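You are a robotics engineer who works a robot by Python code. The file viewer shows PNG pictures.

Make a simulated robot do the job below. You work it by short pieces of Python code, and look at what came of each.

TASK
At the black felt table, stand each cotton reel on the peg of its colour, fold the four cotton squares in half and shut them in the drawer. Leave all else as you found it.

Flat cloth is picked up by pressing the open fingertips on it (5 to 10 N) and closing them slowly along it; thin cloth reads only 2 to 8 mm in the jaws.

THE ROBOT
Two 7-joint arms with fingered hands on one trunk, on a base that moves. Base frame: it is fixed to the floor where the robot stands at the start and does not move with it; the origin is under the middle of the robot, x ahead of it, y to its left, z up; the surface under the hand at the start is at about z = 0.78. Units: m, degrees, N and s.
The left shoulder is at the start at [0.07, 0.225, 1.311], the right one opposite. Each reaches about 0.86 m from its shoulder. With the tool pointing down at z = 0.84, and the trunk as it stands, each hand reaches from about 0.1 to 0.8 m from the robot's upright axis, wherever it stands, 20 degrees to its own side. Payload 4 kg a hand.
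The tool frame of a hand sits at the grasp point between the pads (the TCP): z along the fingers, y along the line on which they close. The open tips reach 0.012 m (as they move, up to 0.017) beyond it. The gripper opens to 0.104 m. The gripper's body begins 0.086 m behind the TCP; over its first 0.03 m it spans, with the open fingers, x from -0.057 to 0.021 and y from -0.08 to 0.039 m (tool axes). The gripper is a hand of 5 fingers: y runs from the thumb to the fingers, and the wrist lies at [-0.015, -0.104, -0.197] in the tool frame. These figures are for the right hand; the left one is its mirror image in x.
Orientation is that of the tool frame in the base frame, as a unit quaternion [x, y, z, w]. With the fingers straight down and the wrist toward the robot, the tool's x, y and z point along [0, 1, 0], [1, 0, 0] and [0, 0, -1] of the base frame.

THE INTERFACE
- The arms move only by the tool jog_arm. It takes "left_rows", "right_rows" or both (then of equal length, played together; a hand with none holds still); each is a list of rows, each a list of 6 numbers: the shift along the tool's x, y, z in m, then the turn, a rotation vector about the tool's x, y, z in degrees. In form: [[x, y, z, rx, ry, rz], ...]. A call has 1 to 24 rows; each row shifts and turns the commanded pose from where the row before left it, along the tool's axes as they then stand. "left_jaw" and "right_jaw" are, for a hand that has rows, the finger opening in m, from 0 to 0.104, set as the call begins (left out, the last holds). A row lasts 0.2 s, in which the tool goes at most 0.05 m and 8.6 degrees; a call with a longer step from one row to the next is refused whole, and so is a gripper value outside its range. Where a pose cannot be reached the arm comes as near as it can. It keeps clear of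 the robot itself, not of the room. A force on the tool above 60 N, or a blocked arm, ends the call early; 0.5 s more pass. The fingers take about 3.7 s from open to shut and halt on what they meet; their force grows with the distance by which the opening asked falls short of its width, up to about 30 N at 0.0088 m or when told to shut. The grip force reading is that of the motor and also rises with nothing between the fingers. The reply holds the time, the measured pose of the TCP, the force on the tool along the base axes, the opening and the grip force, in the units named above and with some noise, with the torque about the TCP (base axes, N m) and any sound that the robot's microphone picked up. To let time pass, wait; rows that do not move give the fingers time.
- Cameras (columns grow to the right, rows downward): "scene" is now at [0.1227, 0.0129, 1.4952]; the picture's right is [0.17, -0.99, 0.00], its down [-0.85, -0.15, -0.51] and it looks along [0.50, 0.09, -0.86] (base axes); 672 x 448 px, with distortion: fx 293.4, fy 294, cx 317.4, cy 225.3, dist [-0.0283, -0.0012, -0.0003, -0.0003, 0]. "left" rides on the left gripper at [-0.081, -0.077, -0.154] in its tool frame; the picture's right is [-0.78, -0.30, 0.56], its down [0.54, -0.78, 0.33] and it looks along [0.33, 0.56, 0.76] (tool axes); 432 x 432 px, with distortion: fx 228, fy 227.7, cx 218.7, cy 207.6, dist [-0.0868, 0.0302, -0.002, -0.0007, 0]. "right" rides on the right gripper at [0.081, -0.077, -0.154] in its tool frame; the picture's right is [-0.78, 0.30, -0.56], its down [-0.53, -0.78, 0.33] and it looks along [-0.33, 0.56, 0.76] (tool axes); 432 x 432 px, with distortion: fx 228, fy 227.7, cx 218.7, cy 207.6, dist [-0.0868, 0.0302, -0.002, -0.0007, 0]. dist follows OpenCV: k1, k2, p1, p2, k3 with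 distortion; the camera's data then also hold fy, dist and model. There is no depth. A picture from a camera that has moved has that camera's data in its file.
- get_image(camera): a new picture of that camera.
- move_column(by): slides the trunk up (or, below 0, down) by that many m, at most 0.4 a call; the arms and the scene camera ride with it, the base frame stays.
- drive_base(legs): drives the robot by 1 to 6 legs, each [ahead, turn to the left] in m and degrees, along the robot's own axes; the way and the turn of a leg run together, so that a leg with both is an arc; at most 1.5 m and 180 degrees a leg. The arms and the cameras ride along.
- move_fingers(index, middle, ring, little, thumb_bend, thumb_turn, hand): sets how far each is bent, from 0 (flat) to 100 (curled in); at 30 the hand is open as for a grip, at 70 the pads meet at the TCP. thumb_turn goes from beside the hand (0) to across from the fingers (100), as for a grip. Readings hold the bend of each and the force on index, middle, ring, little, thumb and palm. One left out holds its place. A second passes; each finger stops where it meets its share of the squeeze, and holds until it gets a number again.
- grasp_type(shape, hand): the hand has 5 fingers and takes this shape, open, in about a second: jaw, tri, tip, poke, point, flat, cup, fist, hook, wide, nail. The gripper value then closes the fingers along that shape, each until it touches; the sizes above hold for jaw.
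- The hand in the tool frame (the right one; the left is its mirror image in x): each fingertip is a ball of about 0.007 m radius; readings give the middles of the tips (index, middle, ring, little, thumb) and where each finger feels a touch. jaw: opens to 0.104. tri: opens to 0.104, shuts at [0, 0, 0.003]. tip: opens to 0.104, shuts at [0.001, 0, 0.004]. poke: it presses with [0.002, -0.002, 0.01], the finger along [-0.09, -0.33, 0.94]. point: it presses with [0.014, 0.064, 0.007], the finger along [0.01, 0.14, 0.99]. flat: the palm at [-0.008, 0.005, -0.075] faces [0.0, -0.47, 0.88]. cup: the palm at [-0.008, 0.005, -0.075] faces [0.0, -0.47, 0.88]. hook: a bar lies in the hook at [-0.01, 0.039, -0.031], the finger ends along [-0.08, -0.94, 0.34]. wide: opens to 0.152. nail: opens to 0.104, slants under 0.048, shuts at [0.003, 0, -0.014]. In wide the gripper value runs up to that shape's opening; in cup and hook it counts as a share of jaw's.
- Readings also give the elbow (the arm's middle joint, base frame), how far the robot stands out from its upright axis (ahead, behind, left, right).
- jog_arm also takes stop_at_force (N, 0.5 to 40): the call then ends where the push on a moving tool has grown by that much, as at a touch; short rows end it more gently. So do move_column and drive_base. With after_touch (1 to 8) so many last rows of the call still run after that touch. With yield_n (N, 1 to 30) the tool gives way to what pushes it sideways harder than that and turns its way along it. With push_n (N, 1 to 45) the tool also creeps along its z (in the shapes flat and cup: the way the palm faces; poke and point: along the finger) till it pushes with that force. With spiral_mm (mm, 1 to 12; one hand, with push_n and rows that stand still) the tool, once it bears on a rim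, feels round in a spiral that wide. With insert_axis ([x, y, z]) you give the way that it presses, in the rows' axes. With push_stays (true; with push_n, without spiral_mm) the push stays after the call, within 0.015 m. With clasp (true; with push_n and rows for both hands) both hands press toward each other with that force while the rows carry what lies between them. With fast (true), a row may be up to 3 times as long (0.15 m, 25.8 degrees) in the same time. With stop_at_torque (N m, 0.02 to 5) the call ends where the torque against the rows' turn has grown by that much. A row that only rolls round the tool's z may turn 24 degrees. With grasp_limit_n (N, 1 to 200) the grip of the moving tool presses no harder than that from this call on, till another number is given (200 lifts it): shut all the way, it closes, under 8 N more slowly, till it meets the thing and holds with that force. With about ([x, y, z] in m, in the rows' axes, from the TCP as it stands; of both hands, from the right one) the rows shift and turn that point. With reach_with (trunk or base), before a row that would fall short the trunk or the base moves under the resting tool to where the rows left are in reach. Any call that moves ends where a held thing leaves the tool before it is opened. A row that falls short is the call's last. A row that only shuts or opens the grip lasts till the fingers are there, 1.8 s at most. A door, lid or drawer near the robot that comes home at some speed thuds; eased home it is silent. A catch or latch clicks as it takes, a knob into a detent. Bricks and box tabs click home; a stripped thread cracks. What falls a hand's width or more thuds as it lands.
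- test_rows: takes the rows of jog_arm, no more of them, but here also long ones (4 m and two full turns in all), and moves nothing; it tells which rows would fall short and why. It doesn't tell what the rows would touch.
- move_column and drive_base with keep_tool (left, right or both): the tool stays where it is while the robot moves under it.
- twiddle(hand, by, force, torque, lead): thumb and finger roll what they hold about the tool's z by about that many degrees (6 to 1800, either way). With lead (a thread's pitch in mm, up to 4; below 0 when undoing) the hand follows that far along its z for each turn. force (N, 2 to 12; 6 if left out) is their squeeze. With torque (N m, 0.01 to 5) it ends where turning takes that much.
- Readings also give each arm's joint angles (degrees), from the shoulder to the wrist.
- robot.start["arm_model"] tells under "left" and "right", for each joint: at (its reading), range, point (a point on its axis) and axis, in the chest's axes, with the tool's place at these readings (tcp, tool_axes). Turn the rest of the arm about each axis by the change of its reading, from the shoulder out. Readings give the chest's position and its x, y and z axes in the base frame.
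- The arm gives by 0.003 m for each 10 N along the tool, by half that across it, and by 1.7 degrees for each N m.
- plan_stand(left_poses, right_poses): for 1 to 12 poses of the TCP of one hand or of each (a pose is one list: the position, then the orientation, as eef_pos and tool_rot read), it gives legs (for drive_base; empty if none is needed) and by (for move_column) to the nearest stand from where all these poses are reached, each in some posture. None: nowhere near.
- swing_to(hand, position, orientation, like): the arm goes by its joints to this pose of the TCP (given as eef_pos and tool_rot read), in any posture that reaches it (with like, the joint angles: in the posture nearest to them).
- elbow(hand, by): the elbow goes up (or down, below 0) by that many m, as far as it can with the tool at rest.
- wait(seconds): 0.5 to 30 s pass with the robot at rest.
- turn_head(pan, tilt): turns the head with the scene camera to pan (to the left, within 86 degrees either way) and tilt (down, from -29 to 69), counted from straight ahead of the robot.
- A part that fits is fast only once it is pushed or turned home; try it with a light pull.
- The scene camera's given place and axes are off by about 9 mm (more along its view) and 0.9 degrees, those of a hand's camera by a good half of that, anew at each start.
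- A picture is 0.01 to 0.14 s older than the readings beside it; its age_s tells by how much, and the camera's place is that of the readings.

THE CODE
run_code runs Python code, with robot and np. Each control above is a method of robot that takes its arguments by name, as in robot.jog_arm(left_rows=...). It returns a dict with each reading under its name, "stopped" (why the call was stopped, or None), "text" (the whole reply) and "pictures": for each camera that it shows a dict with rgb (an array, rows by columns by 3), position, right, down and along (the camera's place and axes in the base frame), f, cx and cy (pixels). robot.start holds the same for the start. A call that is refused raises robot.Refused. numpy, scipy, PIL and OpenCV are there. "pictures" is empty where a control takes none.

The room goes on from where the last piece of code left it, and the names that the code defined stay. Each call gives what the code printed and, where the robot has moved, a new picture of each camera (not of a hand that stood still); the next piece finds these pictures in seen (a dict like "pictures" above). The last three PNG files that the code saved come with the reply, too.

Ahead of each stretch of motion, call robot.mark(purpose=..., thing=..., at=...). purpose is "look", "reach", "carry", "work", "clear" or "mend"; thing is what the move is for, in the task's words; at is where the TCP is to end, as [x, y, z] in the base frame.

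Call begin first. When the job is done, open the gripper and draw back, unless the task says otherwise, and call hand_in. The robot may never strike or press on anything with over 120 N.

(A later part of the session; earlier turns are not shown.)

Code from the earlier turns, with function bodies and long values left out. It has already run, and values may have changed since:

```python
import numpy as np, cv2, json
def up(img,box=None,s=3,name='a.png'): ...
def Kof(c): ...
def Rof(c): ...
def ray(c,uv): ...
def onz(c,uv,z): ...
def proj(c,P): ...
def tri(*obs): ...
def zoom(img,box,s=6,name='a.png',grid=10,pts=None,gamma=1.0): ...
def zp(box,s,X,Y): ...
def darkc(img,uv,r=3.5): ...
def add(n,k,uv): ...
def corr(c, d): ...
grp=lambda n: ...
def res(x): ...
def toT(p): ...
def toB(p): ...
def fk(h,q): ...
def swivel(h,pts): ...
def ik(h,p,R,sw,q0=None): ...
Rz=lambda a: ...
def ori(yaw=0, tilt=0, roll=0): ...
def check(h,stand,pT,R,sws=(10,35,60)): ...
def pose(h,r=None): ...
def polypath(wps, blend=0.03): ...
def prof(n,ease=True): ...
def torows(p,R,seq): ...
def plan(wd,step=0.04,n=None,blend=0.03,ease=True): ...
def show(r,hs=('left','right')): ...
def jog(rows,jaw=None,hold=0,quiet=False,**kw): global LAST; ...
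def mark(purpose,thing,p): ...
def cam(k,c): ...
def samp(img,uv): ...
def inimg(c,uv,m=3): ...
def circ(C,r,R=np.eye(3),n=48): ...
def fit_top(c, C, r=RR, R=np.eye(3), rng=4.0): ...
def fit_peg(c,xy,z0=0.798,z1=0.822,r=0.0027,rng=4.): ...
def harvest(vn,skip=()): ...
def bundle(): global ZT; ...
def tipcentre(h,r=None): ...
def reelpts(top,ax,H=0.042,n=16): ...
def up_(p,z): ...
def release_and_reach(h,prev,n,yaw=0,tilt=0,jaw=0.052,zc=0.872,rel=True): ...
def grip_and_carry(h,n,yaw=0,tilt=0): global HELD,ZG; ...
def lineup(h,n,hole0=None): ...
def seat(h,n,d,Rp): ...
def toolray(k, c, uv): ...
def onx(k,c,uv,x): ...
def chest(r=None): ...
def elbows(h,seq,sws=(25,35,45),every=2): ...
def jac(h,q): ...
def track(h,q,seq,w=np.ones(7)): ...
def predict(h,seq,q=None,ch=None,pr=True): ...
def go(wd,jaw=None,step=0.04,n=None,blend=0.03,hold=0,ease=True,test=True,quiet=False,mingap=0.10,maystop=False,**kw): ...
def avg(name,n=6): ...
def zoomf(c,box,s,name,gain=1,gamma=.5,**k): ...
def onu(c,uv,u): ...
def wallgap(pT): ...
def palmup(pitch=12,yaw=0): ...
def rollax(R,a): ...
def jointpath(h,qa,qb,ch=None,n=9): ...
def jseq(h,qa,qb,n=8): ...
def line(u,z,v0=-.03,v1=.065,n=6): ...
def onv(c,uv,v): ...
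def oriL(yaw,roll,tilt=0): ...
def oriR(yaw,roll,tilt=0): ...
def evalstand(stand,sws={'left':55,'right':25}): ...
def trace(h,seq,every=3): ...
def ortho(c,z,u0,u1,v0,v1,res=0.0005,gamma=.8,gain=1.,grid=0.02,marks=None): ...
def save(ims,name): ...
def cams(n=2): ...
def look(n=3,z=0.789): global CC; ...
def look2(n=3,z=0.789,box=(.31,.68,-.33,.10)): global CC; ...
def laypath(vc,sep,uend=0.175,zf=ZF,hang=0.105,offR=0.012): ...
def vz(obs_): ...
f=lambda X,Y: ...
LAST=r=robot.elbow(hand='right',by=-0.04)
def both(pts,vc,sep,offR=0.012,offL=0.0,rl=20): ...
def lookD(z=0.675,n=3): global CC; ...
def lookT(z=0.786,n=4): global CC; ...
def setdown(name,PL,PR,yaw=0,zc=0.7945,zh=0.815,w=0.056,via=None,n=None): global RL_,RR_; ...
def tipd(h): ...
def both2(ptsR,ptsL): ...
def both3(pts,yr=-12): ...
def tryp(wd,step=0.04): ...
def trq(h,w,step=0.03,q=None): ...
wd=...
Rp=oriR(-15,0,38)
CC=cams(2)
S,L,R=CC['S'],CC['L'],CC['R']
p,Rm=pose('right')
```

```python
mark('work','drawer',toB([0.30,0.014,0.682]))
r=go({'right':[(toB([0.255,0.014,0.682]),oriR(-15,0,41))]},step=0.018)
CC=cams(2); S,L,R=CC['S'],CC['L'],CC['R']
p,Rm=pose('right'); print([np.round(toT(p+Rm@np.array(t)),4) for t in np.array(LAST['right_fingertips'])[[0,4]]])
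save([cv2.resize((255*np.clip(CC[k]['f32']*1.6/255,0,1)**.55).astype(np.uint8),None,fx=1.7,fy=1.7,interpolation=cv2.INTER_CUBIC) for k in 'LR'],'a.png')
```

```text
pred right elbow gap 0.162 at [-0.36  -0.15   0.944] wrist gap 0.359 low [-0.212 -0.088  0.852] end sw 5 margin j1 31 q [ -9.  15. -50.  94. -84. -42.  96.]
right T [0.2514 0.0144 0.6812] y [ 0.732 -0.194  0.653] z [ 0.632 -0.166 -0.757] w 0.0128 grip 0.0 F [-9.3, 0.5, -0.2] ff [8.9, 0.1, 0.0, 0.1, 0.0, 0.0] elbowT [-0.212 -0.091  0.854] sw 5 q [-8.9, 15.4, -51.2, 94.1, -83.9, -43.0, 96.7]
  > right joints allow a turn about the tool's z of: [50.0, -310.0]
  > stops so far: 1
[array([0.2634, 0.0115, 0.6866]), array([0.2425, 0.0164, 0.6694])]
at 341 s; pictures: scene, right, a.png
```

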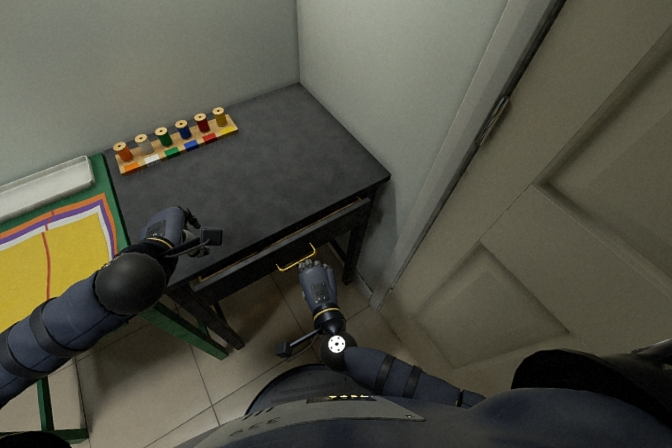

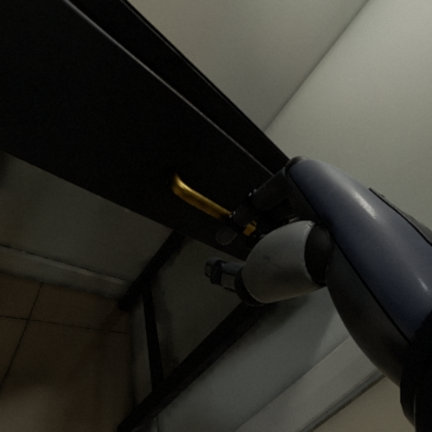

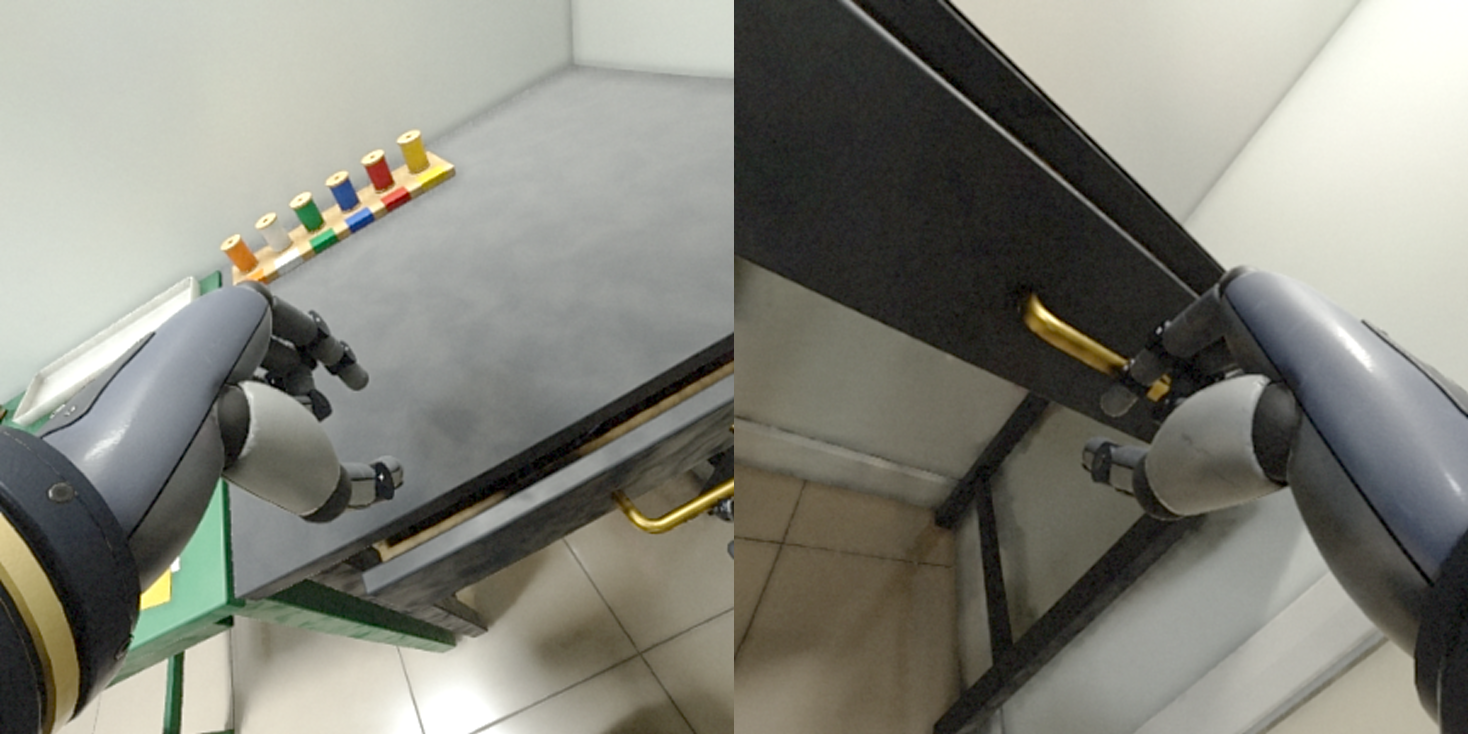

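```python
r=go({'right':[(toB([0.316,0.014,0.6812]),oriR(-15,0,44))]},step=0.005,ease=False,stop_at_force=9)
print(r['text'][-400:])
CC=cams(3); S,L,R=CC['S'],CC['L'],CC['R']
p,Rm=pose('right'); print([np.round(toT(p+Rm@np.array(t)),4) for t in np.array(LAST['right_fingertips'])[[0,4]]])
save([cv2.resize((255*np.clip(CC[k]['f32']*1.6/255,0,1)**.55).astype(np.uint8),None,fx=1.7,fy=1.7,interpolation=cv2.INTER_CUBIC) for k in 'LR'],'a.png')
zoomf(S,(150,160,410,360),4,'b.png',gamma=.5,gain=1.4,grid=0)
```

```text
pred right elbow gap 0.222 at [-0.209 -0.09   0.853] wrist gap 0.346 low [-0.157 -0.079  0.846] end sw 10 margin j2 33 q [ -0.  10. -51.  83. -87. -42. 101.]
STOPPED stopped in row 13 (right hand): the force on the tool changed by as much as was asked; the commanded pose now lies on the row's line, as far along as the tool got
right T [0.3086 0.0141 0.6803] y [ 0.693 -0.186  0.696] z [ 0.671 -0.186 -0.718] w 0.0117 grip 0.0 F [-8.8, 0.1, -2.6] ff [9.2, 0.0, 0.0, 0.1, 0.0, 0.1] elbowT [-0.162 -0.079  0.846] sw 10 q [-1.5, 10.0, -51.3, 84.3, -87.3, -42.2, 101.4]
  > right joints allow a turn about the tool's z of: [40.0, -140.0]
  > heard: thud
  > stops so far: 1
  > stopped in row 13 (right hand): the force on the tool changed by as much as was asked; the commanded pose now lies on the row's line, as far along as the tool got
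734, -14.8]
stands out: [0.49, 0.27, 0.54, 0.34]
chest position: [-0.1535, 0.1758, 1.1738]
chest axes: [[0.9666, -0.2562, 0.0009], [0.2562, 0.9666, 0.0003], [-0.001, -0.0001, 1.0]]
head pan, tilt: [-8.0, 57.0]
heard: thud
stops so far: 1
stopped in row 13 (right hand): the force on the tool changed by as much as was asked; the commanded pose now lies on the row's line, as far along as the tool got
[array([0.3204, 0.0111, 0.6873]), array([0.3004, 0.016 , 0.668 ])]
at 344 s; pictures: scene, right, a.png, b.png
```

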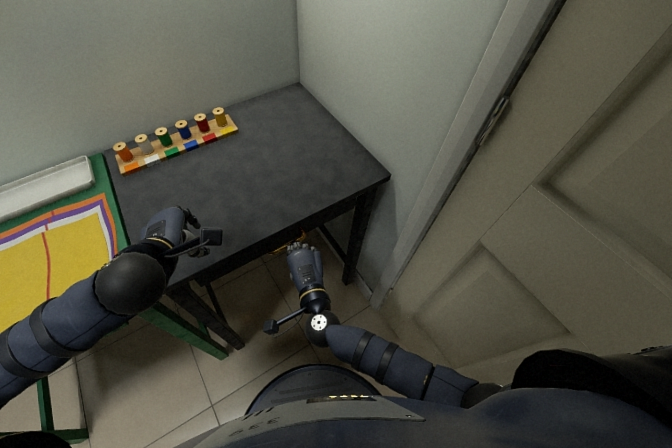

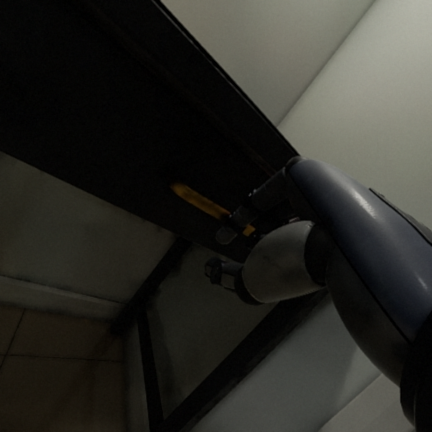

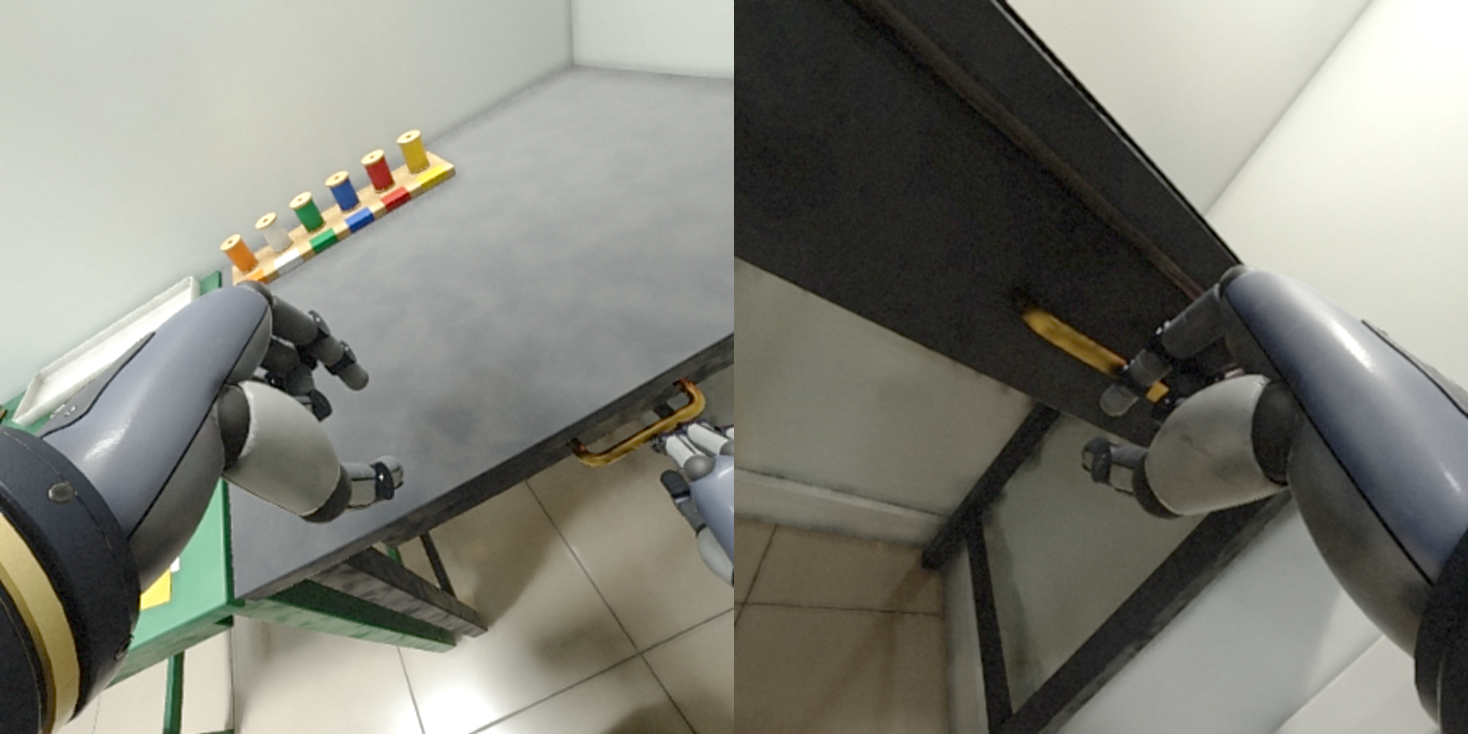

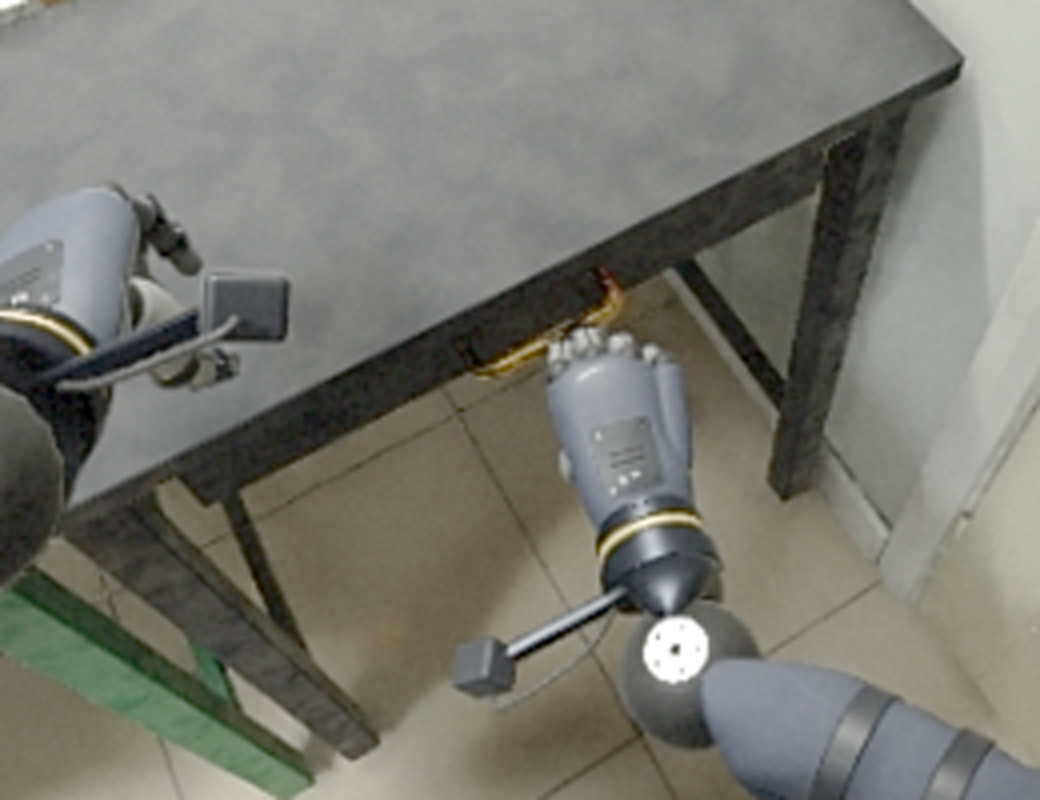

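```python
mark('clear','drawer',toB([0.17,0.0,0.70]))
wd={'right':[(toB([0.27,0.012,0.683]),oriR(-15,0,44)),(toB([0.17,0.0,0.70]),oriR(-15,0,42))],'left':[(toB([0.315,0.17,0.868]),oriL(-5,15,8))]}
rows,seq=plan(wd,0.025); t=robot.test_rows(**{h+'_rows':v for h,v in rows.items()})['text']; print(t[:200])
if not t.startswith('every row'): wd['left']=[pose('left')]
r=go({'right':[(toB([0.275,0.012,0.683]),oriR(-15,0,44))]},step=0.02,quiet=True)
wd['right']=wd['right'][1:]
if len(wd['left'])==1 and np.allclose(wd['left'][0][0],pose('left')[0],atol=2e-3):
    rows,_=plan({'right':wd['right']},0.025); rows['left']=[[0]*6]*len(rows['right']); r=jog(rows,jaw=0.08)
else: r=go(wd,jaw=0.08,step=0.025)
CC=cams(4); S,L,R=CC['S'],CC['L'],CC['R']
save([ortho(CC[k],0.70,0.26,.40,-.10,.14,gain=1.8,gamma=.6) for k in 'SR'],'a.png')
zoomf(L,(115,60,285,180),6,'b.png',gamma=.8,gain=1.2,grid=0)
zoomf(S,(90,70,410,370),3,'c.png',gamma=.7,gain=1.2,grid=0)
```

```text
every row is in reach
left fingertips at the last pose, as now bent (base frame): [[0.316, 0.213, 0.867], [0.277, 0.232, 0.91], [0.273, 0.251, 0.914], [0.27, 0.263, 0.916], [0.261, 0.211, 0.861]]
righ
  pred right elbow gap 0.190 at [-0.28  -0.122  0.882] wrist gap 0.352 low [-0.2   -0.091  0.851] end sw -1 margin j2 38 q [-19.  25. -52. 105. -90. -47. 102.]
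right T [ 0.1692 -0.0006  0.6999] y [ 0.715 -0.188  0.674] z [ 0.65  -0.175 -0.739] w 0.0845 grip 0.2 F [0.6, 0.3, 1.5] ff [0.0, 0.0, 0.0, 0.0, 0.0, 0.1] elbowT [-0.28  -0.123  0.882] sw -1 q [-19.1, 25.6, -52.2, 105.1, -91.1, -47.4, 102.5]
left T [0.3148 0.1705 0.868 ] y [ 0.986 -0.088  0.141] z [ 0.112 -0.273 -0.955] w 0.0789 grip 0.1 F [1.1, 0.3, -0.5] ff [0.0, 0.1, 0.0, 0.0, 0.0, 0.1] elbowT [0.196 0.545 0.946] sw 54 q [18.6, 44.8, -49.6, 141.6, 1.6, -91.0, 84.2]
  > left joints allow a turn about the tool's z of: [70.0, -30.0]
  > right joints allow a turn about the tool's z of: [80.0, -280.0]
  > stops so far: 1
at 347 s; pictures: scene, right, left, a.png, b.png, c.png
```

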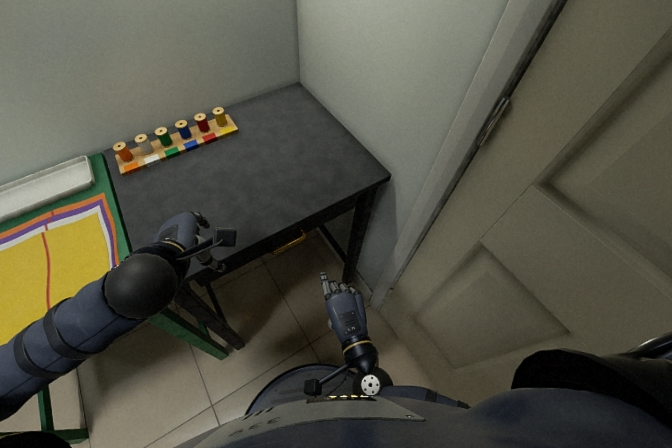

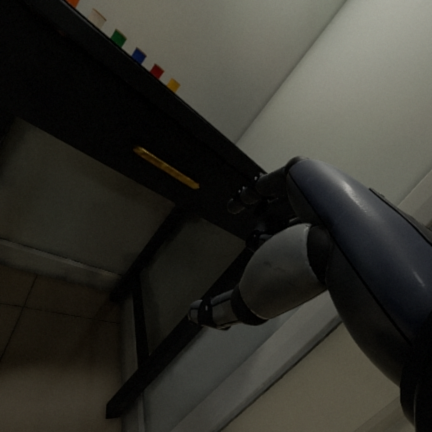

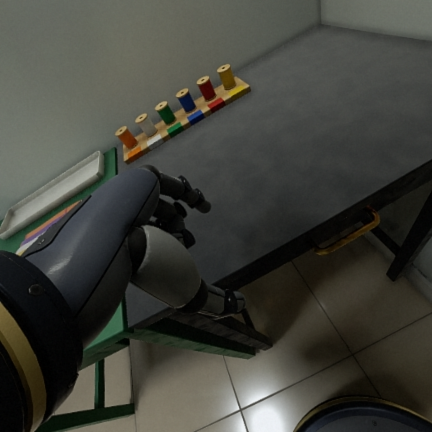

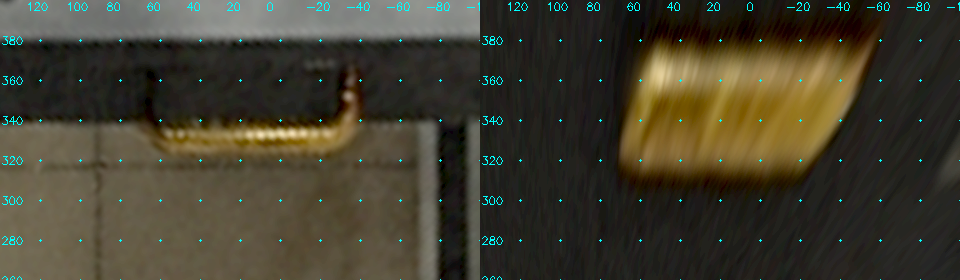

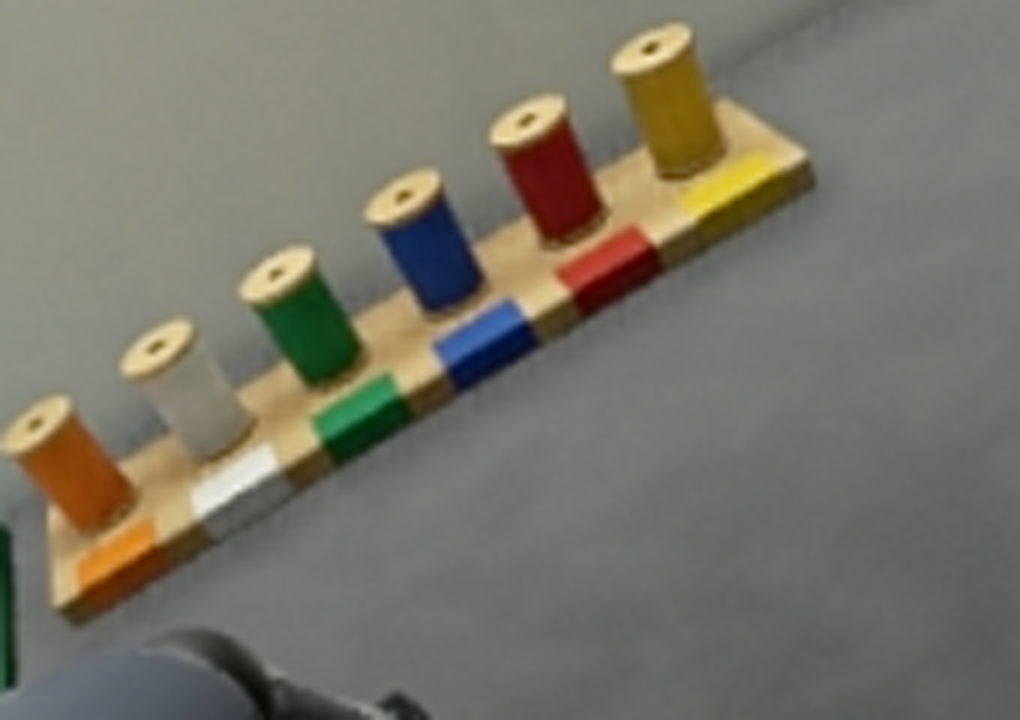

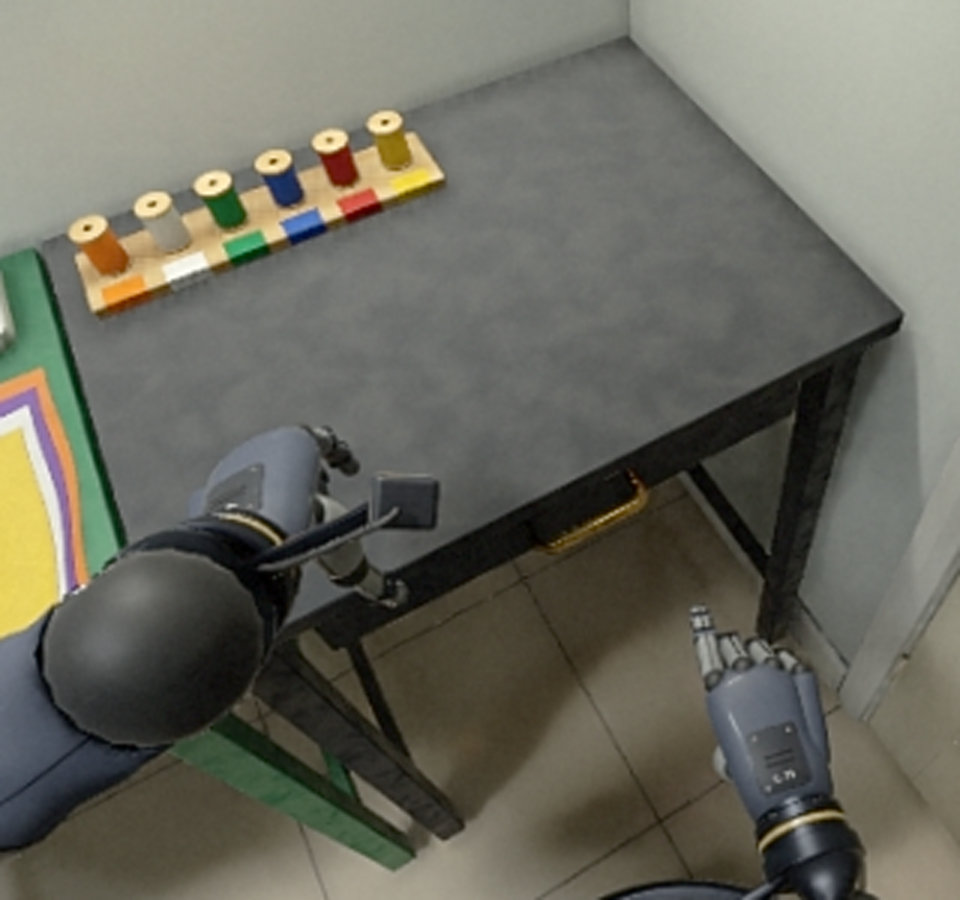

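Request:
hand_in()

```text
Handed in.
```

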